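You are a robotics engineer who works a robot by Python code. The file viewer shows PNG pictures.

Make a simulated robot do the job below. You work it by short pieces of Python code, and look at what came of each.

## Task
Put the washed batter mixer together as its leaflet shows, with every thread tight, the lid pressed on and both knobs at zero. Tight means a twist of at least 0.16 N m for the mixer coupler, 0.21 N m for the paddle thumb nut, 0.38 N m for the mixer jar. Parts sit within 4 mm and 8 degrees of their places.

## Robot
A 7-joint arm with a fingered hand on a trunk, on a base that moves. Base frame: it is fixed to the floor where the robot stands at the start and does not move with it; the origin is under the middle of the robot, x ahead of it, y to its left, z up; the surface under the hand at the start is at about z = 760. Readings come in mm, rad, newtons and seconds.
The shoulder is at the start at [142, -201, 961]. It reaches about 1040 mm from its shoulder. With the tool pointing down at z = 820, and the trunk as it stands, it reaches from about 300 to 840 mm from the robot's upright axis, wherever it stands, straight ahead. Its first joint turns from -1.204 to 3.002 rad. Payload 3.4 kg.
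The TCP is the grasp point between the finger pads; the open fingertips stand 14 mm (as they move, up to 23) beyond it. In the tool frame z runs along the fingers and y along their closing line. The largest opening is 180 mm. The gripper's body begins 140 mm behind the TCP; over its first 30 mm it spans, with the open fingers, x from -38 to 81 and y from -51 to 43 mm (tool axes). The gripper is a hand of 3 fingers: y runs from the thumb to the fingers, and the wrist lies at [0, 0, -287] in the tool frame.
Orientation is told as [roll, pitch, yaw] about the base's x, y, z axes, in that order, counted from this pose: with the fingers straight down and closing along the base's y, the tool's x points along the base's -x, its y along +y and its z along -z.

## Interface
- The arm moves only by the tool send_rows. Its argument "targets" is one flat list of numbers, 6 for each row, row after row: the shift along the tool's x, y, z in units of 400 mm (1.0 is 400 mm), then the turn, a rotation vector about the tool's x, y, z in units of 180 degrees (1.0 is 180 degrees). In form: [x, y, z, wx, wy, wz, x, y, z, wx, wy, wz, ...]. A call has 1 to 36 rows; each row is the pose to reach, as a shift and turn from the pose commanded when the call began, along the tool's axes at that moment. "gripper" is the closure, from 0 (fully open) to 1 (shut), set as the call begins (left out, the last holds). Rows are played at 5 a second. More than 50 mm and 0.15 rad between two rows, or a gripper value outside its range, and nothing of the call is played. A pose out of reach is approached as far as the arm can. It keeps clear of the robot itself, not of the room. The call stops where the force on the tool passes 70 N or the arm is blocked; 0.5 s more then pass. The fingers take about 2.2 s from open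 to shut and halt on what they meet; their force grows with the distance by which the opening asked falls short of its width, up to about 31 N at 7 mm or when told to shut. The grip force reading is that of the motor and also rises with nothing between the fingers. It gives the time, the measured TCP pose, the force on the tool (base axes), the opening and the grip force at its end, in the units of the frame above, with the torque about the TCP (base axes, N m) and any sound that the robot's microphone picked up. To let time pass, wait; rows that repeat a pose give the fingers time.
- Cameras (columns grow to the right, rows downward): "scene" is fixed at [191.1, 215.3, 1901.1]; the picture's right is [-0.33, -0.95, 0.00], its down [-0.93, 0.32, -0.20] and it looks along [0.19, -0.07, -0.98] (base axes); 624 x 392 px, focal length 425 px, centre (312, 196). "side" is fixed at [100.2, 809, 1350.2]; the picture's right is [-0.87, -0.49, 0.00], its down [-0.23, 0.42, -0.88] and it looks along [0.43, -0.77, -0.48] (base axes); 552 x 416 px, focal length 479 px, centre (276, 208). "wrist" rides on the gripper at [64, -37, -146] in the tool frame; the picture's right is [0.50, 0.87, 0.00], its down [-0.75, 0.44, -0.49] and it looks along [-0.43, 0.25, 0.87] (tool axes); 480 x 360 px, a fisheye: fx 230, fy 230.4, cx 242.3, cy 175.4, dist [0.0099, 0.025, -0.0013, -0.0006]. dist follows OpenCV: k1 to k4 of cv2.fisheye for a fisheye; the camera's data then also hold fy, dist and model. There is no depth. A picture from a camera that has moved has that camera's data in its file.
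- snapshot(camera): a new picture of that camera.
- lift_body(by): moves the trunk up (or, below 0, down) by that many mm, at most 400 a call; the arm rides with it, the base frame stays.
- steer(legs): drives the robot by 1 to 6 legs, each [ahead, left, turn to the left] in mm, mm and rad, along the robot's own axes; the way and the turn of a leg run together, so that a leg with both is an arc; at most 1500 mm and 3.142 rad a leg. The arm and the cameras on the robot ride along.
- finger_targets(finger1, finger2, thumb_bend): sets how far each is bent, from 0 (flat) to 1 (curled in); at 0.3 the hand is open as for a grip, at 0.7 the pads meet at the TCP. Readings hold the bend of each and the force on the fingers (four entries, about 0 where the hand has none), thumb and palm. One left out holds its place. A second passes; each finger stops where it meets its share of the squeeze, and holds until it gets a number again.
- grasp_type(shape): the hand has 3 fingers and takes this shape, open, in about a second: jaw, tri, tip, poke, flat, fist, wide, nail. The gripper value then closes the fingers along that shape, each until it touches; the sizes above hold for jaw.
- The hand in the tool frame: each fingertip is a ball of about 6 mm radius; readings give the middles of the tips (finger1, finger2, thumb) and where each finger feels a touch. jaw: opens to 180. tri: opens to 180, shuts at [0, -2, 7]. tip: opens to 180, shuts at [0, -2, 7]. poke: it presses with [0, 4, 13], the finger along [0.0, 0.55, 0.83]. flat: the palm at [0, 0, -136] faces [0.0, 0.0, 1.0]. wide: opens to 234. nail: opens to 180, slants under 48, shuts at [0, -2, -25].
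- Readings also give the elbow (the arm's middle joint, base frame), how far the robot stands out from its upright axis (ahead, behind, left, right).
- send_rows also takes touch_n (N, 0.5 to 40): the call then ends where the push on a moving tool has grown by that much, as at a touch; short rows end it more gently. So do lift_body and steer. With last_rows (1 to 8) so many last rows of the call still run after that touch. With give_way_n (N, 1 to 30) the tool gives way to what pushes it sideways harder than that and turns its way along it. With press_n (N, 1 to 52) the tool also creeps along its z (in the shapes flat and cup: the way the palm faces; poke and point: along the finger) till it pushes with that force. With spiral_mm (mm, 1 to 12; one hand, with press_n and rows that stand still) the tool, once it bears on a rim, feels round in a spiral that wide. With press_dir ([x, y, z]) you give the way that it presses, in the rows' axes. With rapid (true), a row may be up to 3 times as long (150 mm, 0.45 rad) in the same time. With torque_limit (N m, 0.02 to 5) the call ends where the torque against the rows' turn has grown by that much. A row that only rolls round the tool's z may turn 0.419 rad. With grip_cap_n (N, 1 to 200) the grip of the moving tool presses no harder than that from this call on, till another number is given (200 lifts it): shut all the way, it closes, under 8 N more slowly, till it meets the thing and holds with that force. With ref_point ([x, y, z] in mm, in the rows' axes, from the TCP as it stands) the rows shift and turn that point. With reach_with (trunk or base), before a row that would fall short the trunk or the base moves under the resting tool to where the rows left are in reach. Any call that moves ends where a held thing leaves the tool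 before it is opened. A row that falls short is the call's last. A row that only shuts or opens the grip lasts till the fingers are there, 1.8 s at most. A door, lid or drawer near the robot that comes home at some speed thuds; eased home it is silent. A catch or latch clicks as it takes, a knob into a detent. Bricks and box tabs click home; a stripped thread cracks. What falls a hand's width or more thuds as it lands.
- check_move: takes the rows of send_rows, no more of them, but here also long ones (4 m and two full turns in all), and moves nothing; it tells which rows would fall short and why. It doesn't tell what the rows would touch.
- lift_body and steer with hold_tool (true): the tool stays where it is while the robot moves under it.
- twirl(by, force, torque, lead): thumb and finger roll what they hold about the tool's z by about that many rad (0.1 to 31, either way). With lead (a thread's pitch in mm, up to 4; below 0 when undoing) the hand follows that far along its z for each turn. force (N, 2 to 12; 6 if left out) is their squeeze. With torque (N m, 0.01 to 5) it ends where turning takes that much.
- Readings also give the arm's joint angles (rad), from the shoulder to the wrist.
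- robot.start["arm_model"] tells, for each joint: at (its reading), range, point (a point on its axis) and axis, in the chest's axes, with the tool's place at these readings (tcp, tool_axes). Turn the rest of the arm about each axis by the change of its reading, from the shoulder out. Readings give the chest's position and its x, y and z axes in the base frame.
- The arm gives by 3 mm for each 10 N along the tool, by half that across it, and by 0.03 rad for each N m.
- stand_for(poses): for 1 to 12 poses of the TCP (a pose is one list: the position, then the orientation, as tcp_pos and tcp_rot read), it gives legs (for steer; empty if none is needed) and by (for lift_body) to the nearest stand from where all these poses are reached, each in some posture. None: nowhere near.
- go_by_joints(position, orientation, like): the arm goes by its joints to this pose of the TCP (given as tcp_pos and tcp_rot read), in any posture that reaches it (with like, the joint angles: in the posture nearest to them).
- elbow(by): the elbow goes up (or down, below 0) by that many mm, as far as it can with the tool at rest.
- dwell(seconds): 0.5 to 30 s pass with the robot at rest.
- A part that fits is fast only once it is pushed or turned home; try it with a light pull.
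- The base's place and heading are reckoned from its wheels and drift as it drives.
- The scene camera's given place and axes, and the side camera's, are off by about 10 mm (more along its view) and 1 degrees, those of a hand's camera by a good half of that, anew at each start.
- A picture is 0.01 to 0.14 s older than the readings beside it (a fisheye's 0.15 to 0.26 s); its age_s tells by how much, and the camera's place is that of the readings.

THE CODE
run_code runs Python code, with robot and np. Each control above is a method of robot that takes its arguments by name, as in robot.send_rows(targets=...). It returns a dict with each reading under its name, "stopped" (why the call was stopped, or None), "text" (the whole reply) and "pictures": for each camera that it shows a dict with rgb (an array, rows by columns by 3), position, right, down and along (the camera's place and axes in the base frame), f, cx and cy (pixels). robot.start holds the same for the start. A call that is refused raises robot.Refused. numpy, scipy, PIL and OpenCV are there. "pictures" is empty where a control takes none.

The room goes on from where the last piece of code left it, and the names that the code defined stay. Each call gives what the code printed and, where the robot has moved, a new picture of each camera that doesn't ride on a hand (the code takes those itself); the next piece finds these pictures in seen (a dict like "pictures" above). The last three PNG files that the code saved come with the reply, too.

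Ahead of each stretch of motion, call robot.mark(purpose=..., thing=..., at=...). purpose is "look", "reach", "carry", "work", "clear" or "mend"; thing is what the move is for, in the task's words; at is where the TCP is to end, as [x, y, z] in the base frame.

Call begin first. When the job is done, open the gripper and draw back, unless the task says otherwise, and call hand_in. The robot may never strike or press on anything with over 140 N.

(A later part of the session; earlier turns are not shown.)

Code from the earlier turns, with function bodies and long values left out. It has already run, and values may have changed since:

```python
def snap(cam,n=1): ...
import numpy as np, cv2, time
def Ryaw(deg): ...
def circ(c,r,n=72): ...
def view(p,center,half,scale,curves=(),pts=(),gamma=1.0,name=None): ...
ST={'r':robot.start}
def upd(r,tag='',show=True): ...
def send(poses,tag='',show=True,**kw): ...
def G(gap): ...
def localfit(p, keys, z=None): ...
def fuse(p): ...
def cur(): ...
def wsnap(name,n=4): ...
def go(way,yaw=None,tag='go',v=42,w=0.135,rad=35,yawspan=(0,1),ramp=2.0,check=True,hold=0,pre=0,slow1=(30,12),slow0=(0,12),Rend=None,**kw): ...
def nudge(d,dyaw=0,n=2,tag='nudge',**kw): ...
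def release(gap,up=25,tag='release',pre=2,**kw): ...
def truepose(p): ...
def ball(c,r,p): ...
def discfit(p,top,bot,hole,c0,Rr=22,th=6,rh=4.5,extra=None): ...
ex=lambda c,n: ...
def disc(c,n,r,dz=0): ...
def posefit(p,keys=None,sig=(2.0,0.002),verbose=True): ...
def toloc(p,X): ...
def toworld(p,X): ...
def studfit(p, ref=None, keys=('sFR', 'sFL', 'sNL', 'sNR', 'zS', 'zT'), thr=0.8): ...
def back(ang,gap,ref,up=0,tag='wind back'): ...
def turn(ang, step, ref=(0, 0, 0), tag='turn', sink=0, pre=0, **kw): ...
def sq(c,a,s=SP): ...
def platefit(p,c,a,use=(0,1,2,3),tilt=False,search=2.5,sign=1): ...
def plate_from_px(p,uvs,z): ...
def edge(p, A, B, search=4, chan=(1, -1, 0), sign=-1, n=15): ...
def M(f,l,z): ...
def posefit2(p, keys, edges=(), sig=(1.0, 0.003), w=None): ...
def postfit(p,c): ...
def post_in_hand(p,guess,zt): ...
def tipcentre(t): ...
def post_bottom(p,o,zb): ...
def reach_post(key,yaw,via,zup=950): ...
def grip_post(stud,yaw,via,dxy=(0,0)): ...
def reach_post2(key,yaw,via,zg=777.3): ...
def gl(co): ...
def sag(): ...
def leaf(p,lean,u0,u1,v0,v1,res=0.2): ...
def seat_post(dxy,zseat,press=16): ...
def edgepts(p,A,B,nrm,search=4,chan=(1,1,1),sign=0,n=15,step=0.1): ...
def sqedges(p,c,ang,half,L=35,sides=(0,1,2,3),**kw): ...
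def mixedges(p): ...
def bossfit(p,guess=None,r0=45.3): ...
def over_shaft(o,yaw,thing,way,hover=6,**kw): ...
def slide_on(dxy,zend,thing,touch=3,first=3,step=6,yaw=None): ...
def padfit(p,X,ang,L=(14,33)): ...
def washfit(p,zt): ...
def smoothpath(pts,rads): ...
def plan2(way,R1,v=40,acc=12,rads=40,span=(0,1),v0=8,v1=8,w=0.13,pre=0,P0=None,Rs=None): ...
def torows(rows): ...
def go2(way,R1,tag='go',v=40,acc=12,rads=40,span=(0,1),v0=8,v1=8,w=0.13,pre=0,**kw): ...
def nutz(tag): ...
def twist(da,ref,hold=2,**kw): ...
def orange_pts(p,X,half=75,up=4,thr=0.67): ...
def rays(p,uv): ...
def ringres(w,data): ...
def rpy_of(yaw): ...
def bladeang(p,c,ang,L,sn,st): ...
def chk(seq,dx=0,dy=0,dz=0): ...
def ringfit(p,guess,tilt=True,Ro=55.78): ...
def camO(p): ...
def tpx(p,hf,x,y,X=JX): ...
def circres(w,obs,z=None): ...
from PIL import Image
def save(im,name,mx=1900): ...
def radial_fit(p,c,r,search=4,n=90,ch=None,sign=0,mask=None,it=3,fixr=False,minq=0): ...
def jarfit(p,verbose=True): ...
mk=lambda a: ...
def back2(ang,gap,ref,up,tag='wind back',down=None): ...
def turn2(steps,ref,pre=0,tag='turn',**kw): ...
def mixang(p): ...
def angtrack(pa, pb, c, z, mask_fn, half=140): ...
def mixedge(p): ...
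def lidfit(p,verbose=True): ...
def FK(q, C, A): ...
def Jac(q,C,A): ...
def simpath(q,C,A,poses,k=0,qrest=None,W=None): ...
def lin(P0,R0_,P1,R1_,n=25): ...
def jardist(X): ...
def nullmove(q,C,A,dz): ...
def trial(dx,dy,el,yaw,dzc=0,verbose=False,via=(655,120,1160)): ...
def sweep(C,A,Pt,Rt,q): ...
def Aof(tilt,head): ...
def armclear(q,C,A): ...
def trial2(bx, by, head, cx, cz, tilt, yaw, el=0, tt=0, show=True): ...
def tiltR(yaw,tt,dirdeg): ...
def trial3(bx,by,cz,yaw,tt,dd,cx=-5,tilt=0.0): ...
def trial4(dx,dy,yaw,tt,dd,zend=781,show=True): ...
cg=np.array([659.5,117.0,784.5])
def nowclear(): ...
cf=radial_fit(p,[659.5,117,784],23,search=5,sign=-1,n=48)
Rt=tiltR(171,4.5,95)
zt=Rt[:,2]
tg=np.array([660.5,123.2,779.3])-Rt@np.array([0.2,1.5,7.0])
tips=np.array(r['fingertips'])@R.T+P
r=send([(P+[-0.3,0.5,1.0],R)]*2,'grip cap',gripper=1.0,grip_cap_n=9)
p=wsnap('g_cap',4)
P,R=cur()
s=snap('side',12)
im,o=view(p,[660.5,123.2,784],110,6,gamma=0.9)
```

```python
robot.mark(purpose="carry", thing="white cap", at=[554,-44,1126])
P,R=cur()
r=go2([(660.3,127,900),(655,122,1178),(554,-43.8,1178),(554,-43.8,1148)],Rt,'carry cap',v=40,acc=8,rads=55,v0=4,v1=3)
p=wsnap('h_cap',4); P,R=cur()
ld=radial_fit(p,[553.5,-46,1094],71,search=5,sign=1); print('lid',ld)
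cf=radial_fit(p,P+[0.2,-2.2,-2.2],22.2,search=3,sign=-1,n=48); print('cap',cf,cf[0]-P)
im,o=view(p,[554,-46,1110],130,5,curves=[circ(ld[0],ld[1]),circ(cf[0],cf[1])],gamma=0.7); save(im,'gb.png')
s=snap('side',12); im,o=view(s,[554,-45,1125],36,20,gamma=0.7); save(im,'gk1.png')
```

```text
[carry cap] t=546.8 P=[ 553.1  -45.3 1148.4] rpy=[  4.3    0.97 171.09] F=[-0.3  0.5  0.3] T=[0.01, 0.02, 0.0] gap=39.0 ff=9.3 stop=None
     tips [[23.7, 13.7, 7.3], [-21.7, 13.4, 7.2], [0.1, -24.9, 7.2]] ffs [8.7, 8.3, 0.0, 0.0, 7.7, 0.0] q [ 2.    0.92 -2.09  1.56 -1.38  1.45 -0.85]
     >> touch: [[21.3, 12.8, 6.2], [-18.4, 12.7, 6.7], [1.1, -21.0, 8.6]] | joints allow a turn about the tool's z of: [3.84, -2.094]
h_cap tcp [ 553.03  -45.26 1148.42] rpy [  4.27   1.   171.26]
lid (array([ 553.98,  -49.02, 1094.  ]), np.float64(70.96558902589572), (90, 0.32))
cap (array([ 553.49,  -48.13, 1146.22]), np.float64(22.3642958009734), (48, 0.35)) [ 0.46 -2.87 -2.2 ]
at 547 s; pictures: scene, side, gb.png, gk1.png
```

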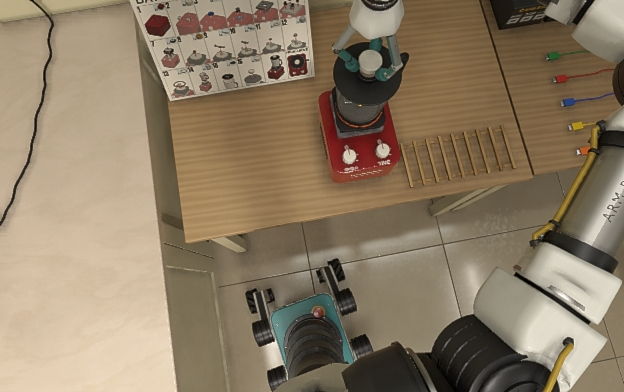

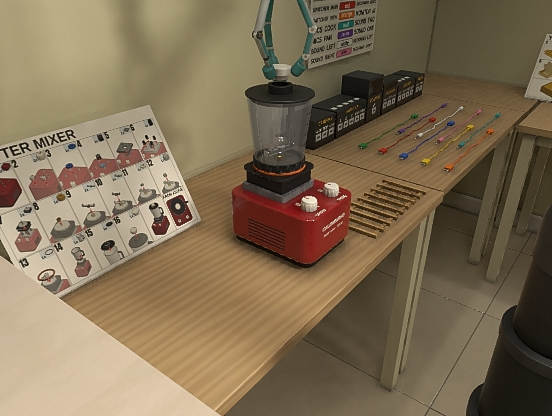

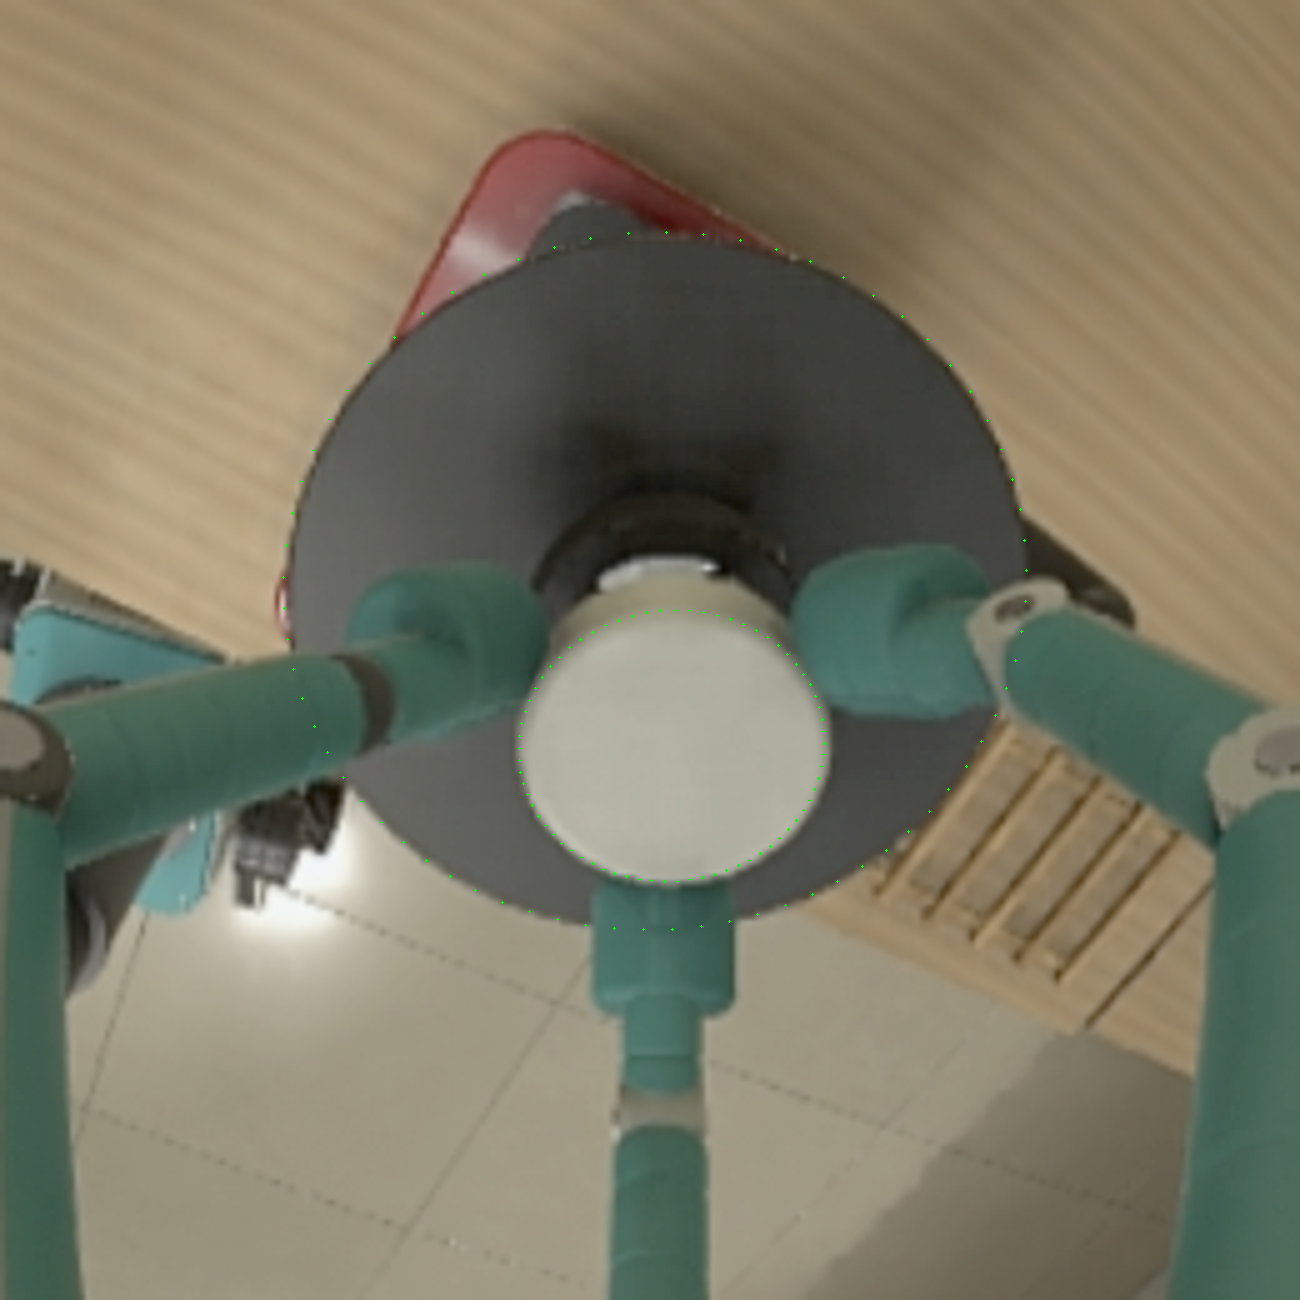

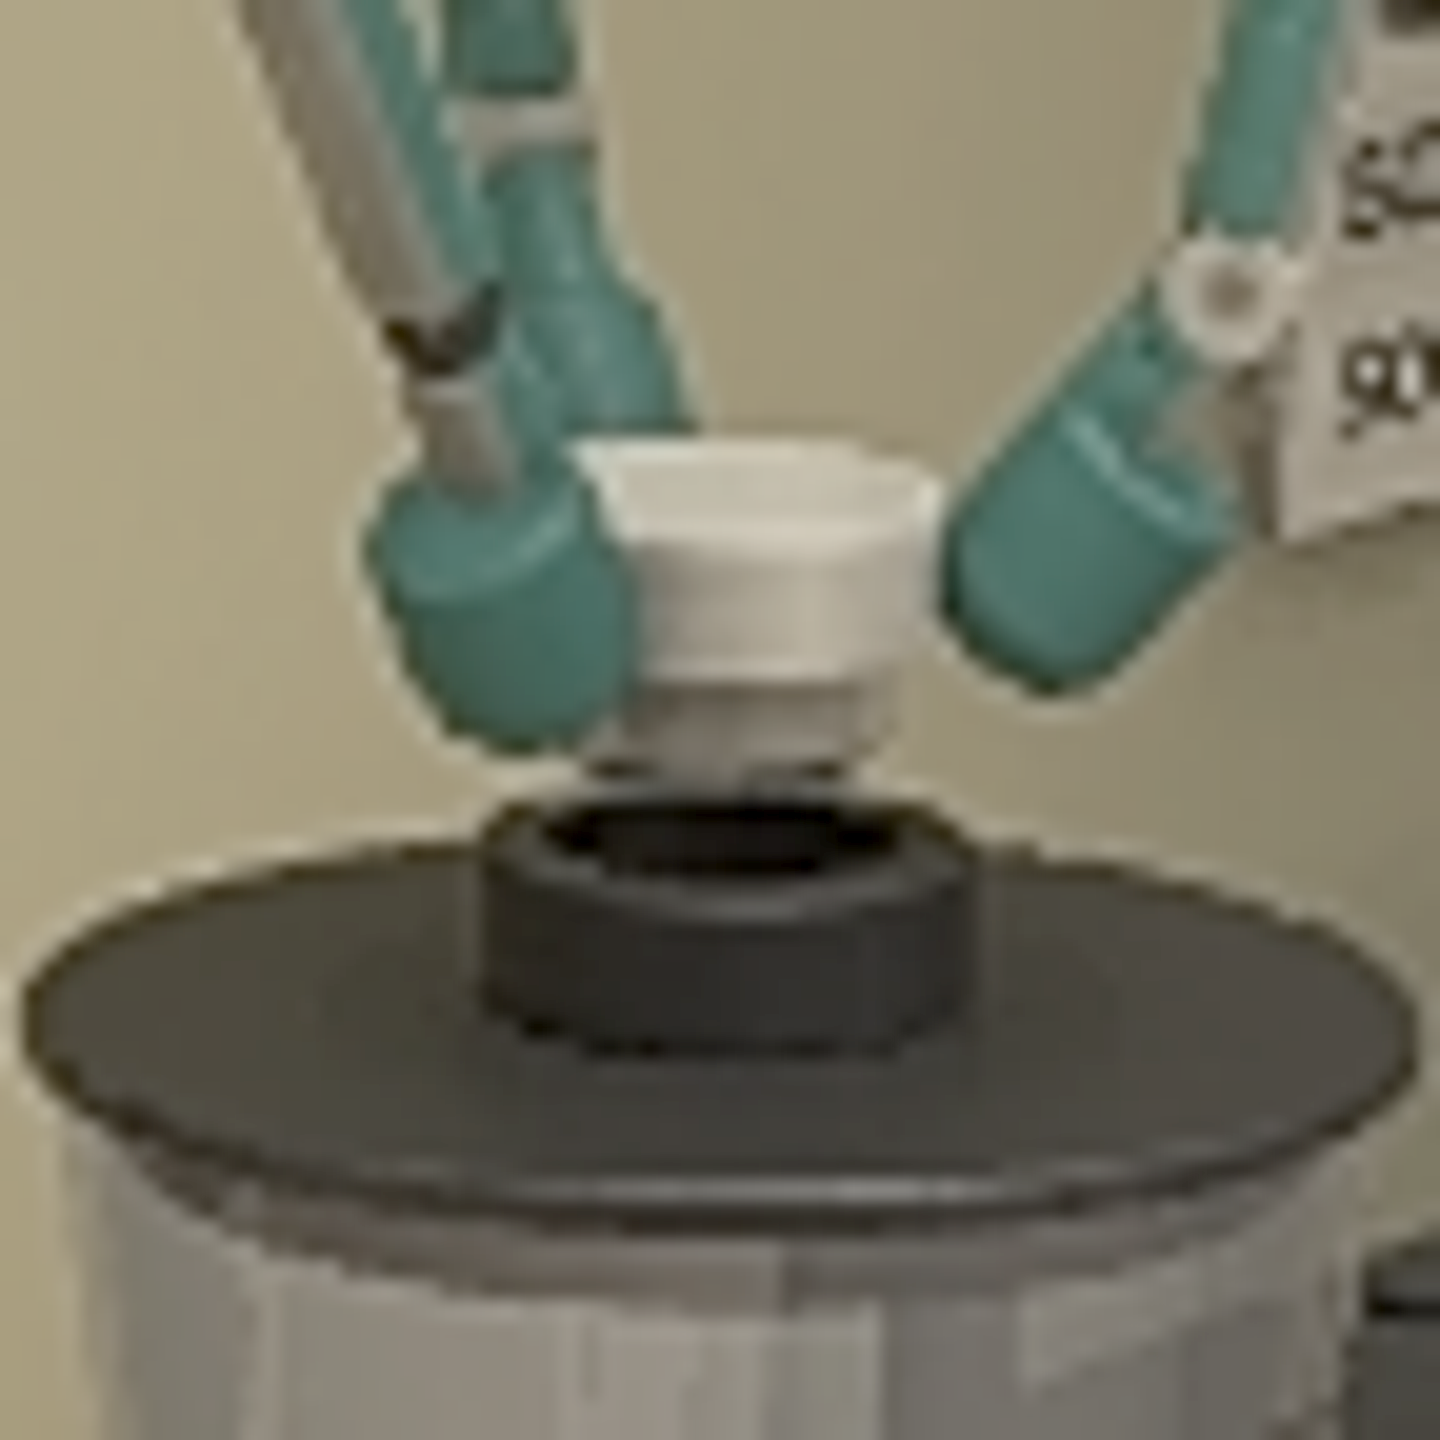

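```python
P,R=cur(); dx,dy=0.4,-0.6
rows=[(P+[dx,dy,-2],Rt),(P+[dx,dy,-6],Rt)]+[(P+[dx,dy,-6-2.5*i],Rt) for i in range(1,9)]
r=send(rows,'set cap',touch_n=3.5)
p=wsnap('s_cap',4); P,R=cur()
ld=radial_fit(p,[553.5,-48,1094],71,search=4,sign=1); print('lid',ld)
cf=radial_fit(p,P+[0.4,-2.8,-2.2],22.2,search=3,sign=-1,n=48); print('cap',cf,cf[0]-P)
im,o=view(p,[554,-46,1110],130,5,curves=[circ(ld[0],ld[1]),circ(cf[0],cf[1])],gamma=0.7); save(im,'gb.png')
s=snap('side',12); im,o=view(s,[554,-45,1125],36,20,gamma=0.7); save(im,'gk1.png')
```

```text
[set cap] t=549.4 P=[ 553.4  -45.9 1126.6] rpy=[  4.13   0.92 170.68] F=[-1.9 -0.4  0.3] T=[0.04, 0.02, -0.03] gap=38.8 ff=9.4 stop=stopped in row 10: the force on the tool changed by as much as was asked; the commanded pose now lies on the row's line, as far along as the tool got
     tips [[23.7, 14.6, 6.8], [-21.7, 13.4, 7.2], [0.1, -24.4, 7.6]] ffs [8.5, 9.1, 0.0, 0.0, 8.7, 0.1] q [ 1.96  0.92 -2.09  1.55 -1.4   1.42 -0.84]
     >> touch: [[20.1, 13.0, 7.0], [-19.3, 12.4, 8.0], [0.6, -21.2, 7.6]] | joints allow a turn about the tool's z of: [3.84, -2.094] | stopped in row 10: the force on the tool changed by as much as was asked; the commanded pose now lies on the row's line, as far along as the tool got
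s_cap tcp [ 553.09  -45.74 1126.36] rpy [  4.15   0.89 170.55]
lid (array([ 552.5 ,  -48.87, 1094.  ]), np.float64(71.42869176688407), (90, 0.19))
cap (array([ 553.27,  -48.93, 1124.16]), np.float64(22.555822049806974), (48, 0.19)) [ 0.18 -3.19 -2.2 ]
at 549 s; pictures: scene, side, gb.png, gk1.png
```

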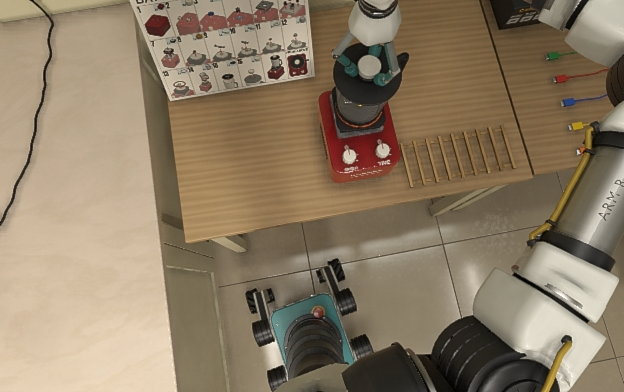

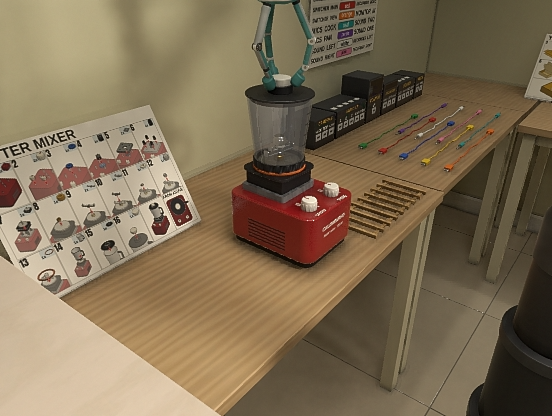

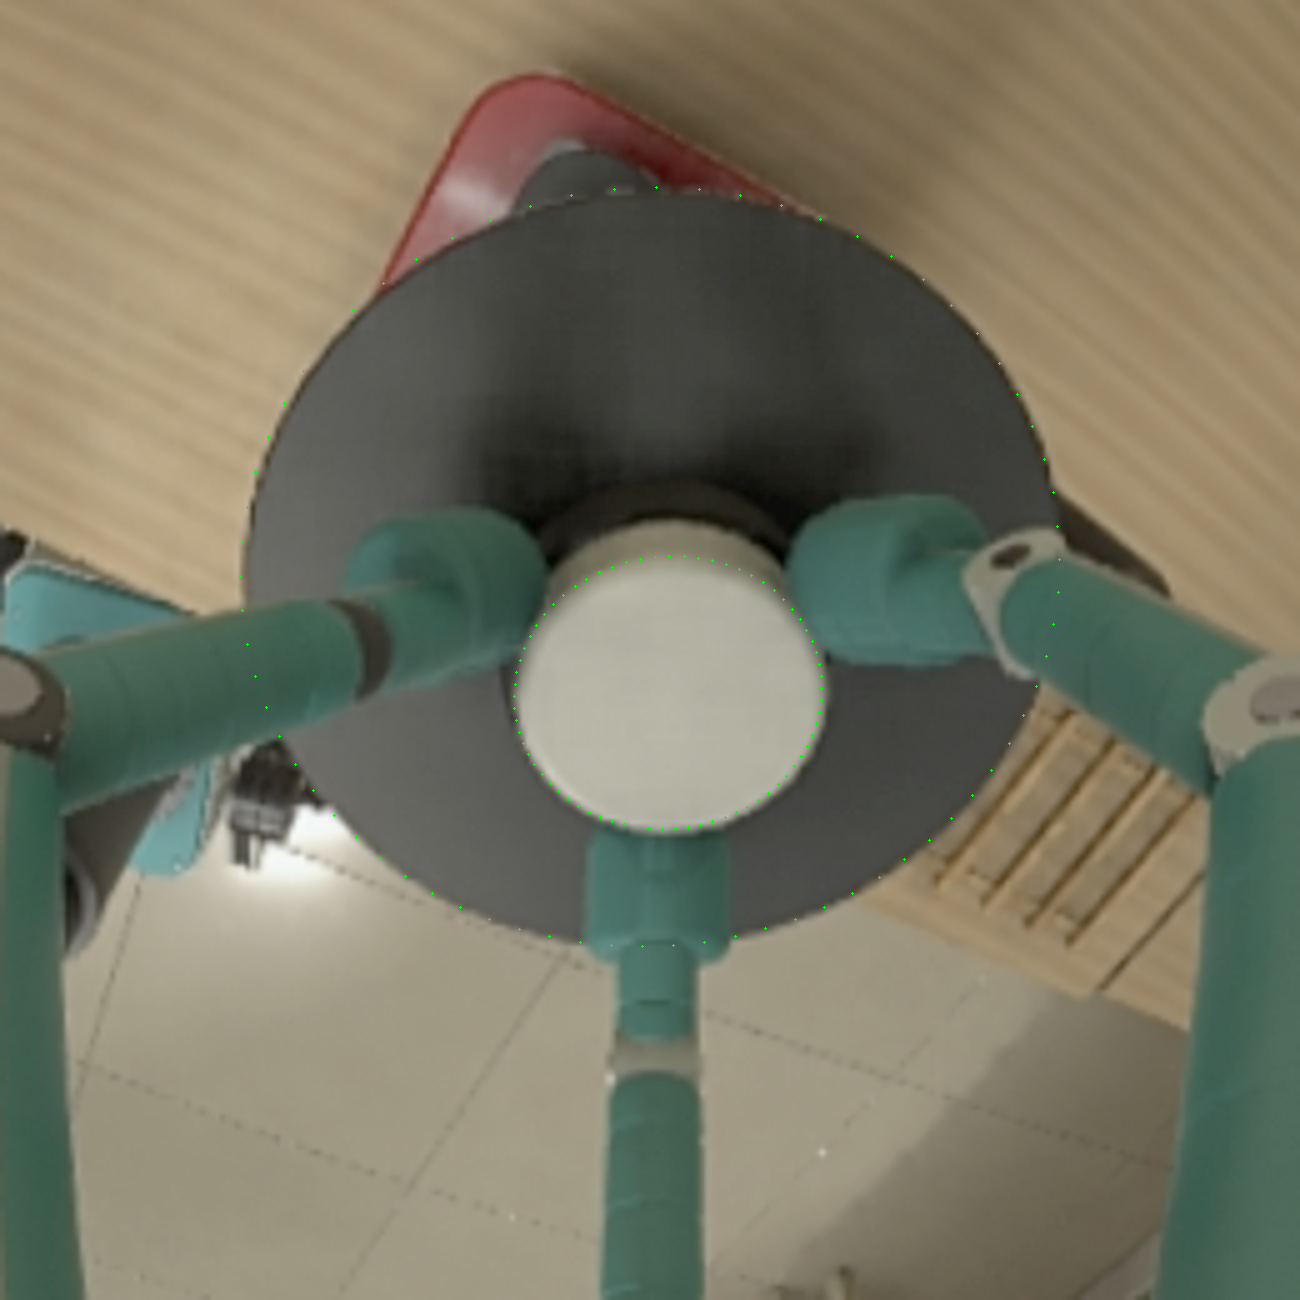

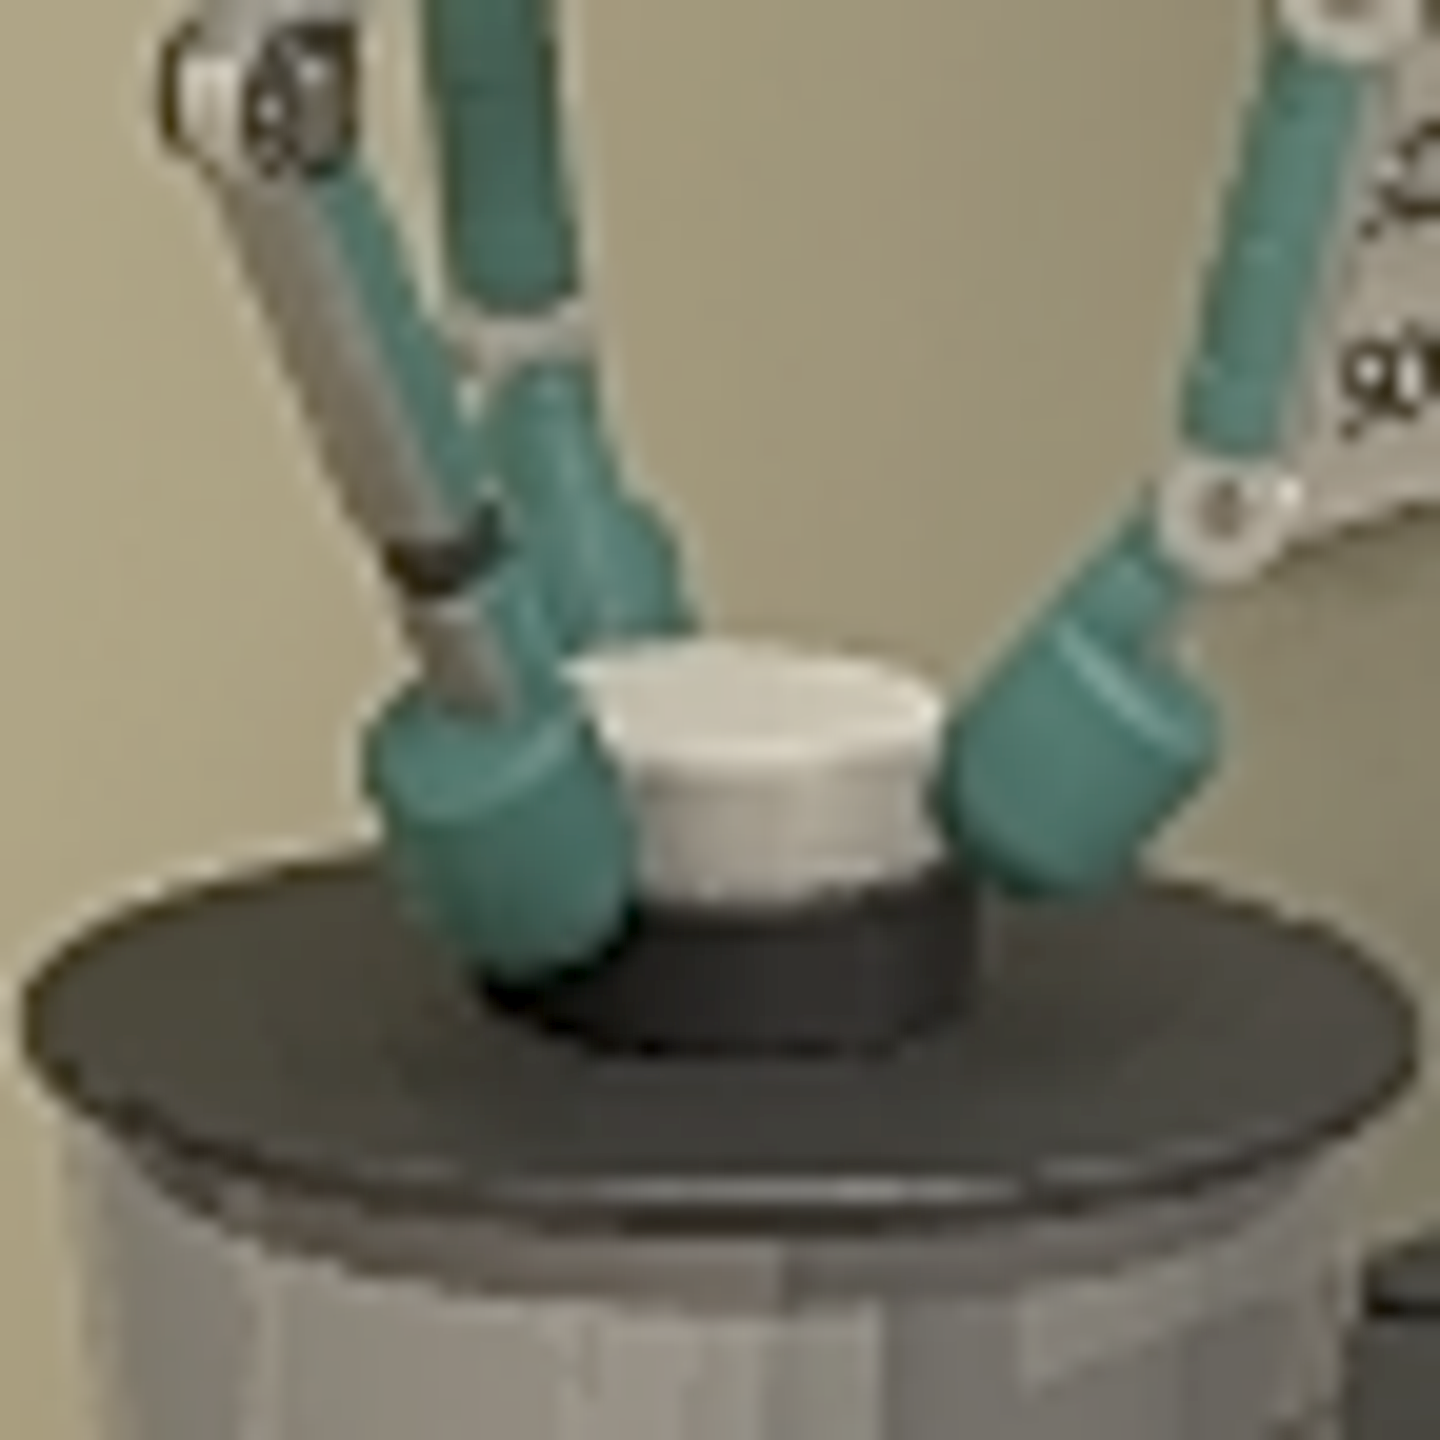

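```python
robot.mark(purpose="work", thing="white cap", at=[553,-46,1124])
P,R=cur(); pd=[float(x) for x in R.T@np.array([0,0,-1.])]
r=robot.send_rows(targets=[0.0]*6*5,press_n=14,press_dir=pd,gripper=1.0,grip_cap_n=15); upd(r,'press cap')
p=wsnap('p_cap',4); P,R=cur()
ld=radial_fit(p,[553.5,-48,1094],71,search=4,sign=1); print('lid',ld)
cf=radial_fit(p,[553.3,-48.9,1124],22.2,search=3,sign=-1,n=48); print('cap',cf,cf[0]-P)
s=snap('side',12); im,o=view(s,[554,-45,1125],36,20,gamma=0.7); save(im,'gk1.png')
```

```text
[press cap] t=550.6 P=[ 553.1  -43.8 1125.6] rpy=[  4.24   1.03 170.57] F=[-2.7 -0.1 14. ] T=[-0.13, 0.19, -0.09] gap=39.9 ff=15.1 stop=None
     tips [[23.5, 14.7, 7.2], [-22.3, 14.1, 6.6], [0.1, -23.6, 6.3]] ffs [15.3, 20.5, 0.1, 0.0, 15.5, 0.0] q [ 1.96  0.92 -2.09  1.55 -1.4   1.42 -0.84]
     >> mean force: [-2.5, -0.4, 9.44] | touch: [[21.4, 13.8, 7.7], [-18.5, 14.3, 8.4], [0.1, -19.8, 7.3]] | joints allow a turn about the tool's z of: [3.84, -2.094] | heard: snap
p_cap tcp [ 552.94  -44.   1125.81] rpy [  4.31   1.01 170.49]
lid (array([ 552.94,  -48.05, 1094.  ]), np.float64(71.42954855558939), (89, 0.14))
cap (array([ 552.97,  -47.94, 1124.  ]), np.float64(22.64980530801704), (48, 0.2)) [ 0.03 -3.94 -1.81]
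at 551 s; pictures: scene, side, gk1.png
```

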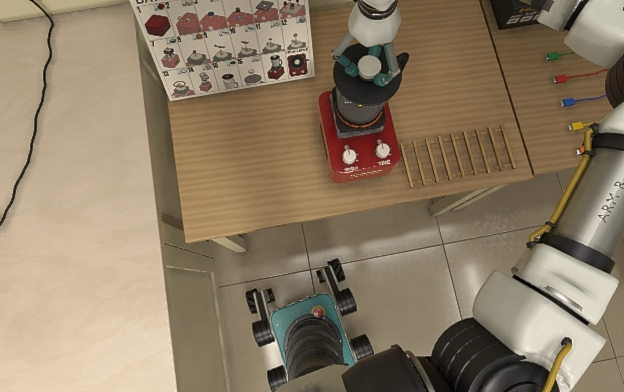

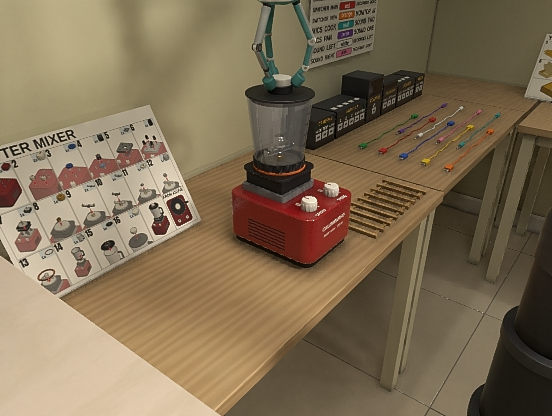

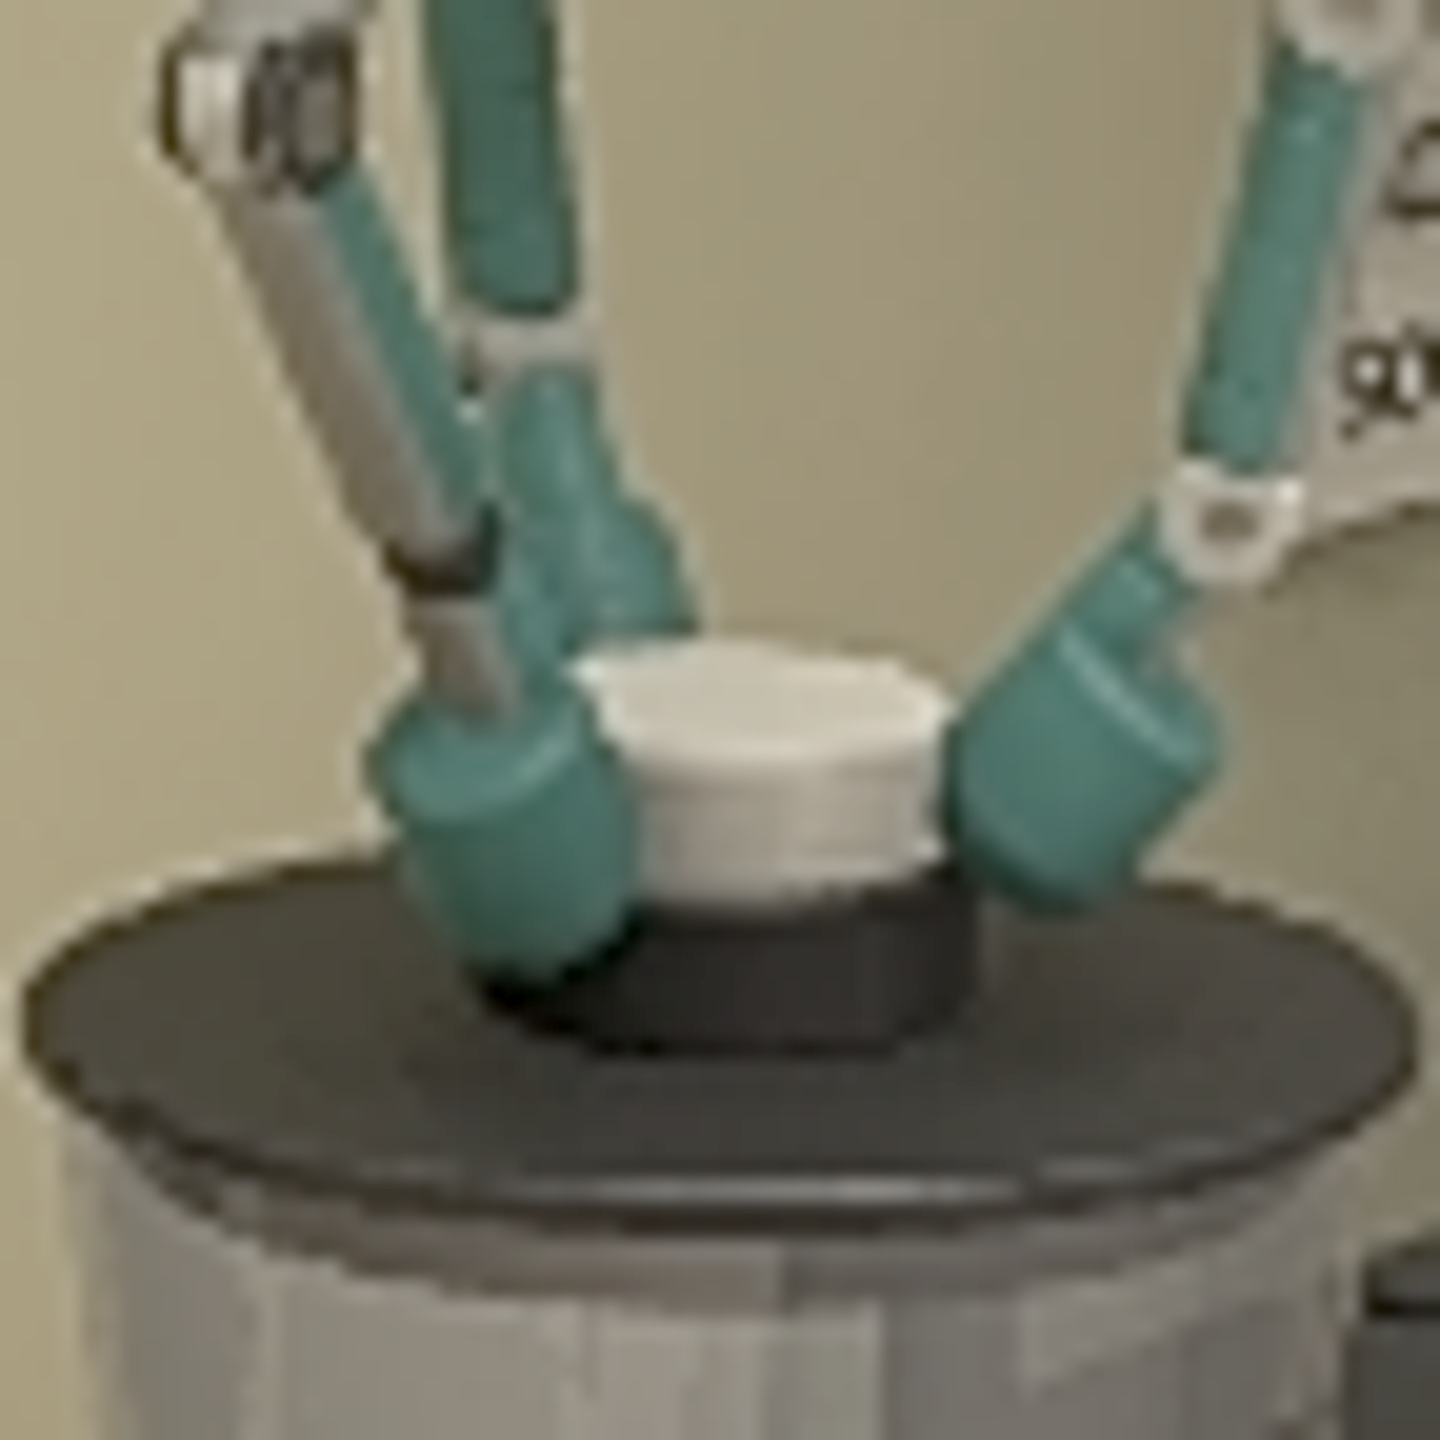

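```python
robot.mark(purpose="clear", thing="white cap", at=[440,-10,1230])
P,R=cur(); sg=sag(); print(sg)
rows=[(P+[0,0,0.3*sg],R),(P+[0,0,0.6*sg],R),(P+[0,0,0.9*sg],R)]
P1=P+[0,0,0.9*sg]
rows+=plan2([(P[0],P[1],1205),(440,-10,1235)],Ryaw(171),v=30,acc=8,rads=45,v0=4,v1=6,P0=P1,Rs=R)
print(len(rows),robot.check_move(targets=torows(rows))['text'][:80])
r=send(rows,'leave cap',gripper=0.0,grip_cap_n=200); print(r.get('heard'))
p=wsnap('final',4)
save(np.array(Image.fromarray(np.clip(p['rgb'],0,255).astype(np.uint8)).resize((1440,1080),Image.LANCZOS)),'gb.png')
s=snap('side',16); im,o=view(s,[540,-45,950],115,7,gamma=0.7); save(im,'gk1.png')
s=snap('scene',16); im,o=view(s,[520,-45,980],85,9,gamma=0.8); save(im,'gk2.png')
```

```text
6.72
12 every row is in reach
fingertips at the last pose, as now bent (base frame): [[4
[leave cap] t=553.5 P=[ 439.5  -11.3 1228.9] rpy=[  0.17   0.4  171.2 ] F=[-0.5  0.   0.3] T=[-0.01, -0.04, -0.01] gap=179.9 ff=0.0 stop=None
     tips [[84.4, 49.2, 8.0], [-84.0, 48.0, 8.0], [0.1, -96.7, 7.3]] ffs [0.0, 0.0, 0.0, 0.0, 0.0, 0.1] q [ 2.18  1.1  -2.    1.91 -1.29  1.59 -0.66]
     >> joints allow a turn about the tool's z of: [3.665, -2.269]
None
final tcp [ 439.51  -11.35 1229.25] rpy [  0.25   0.17 171.2 ]
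at 554 s; pictures: scene, side, gb.png, gk1.png, gk2.png
```

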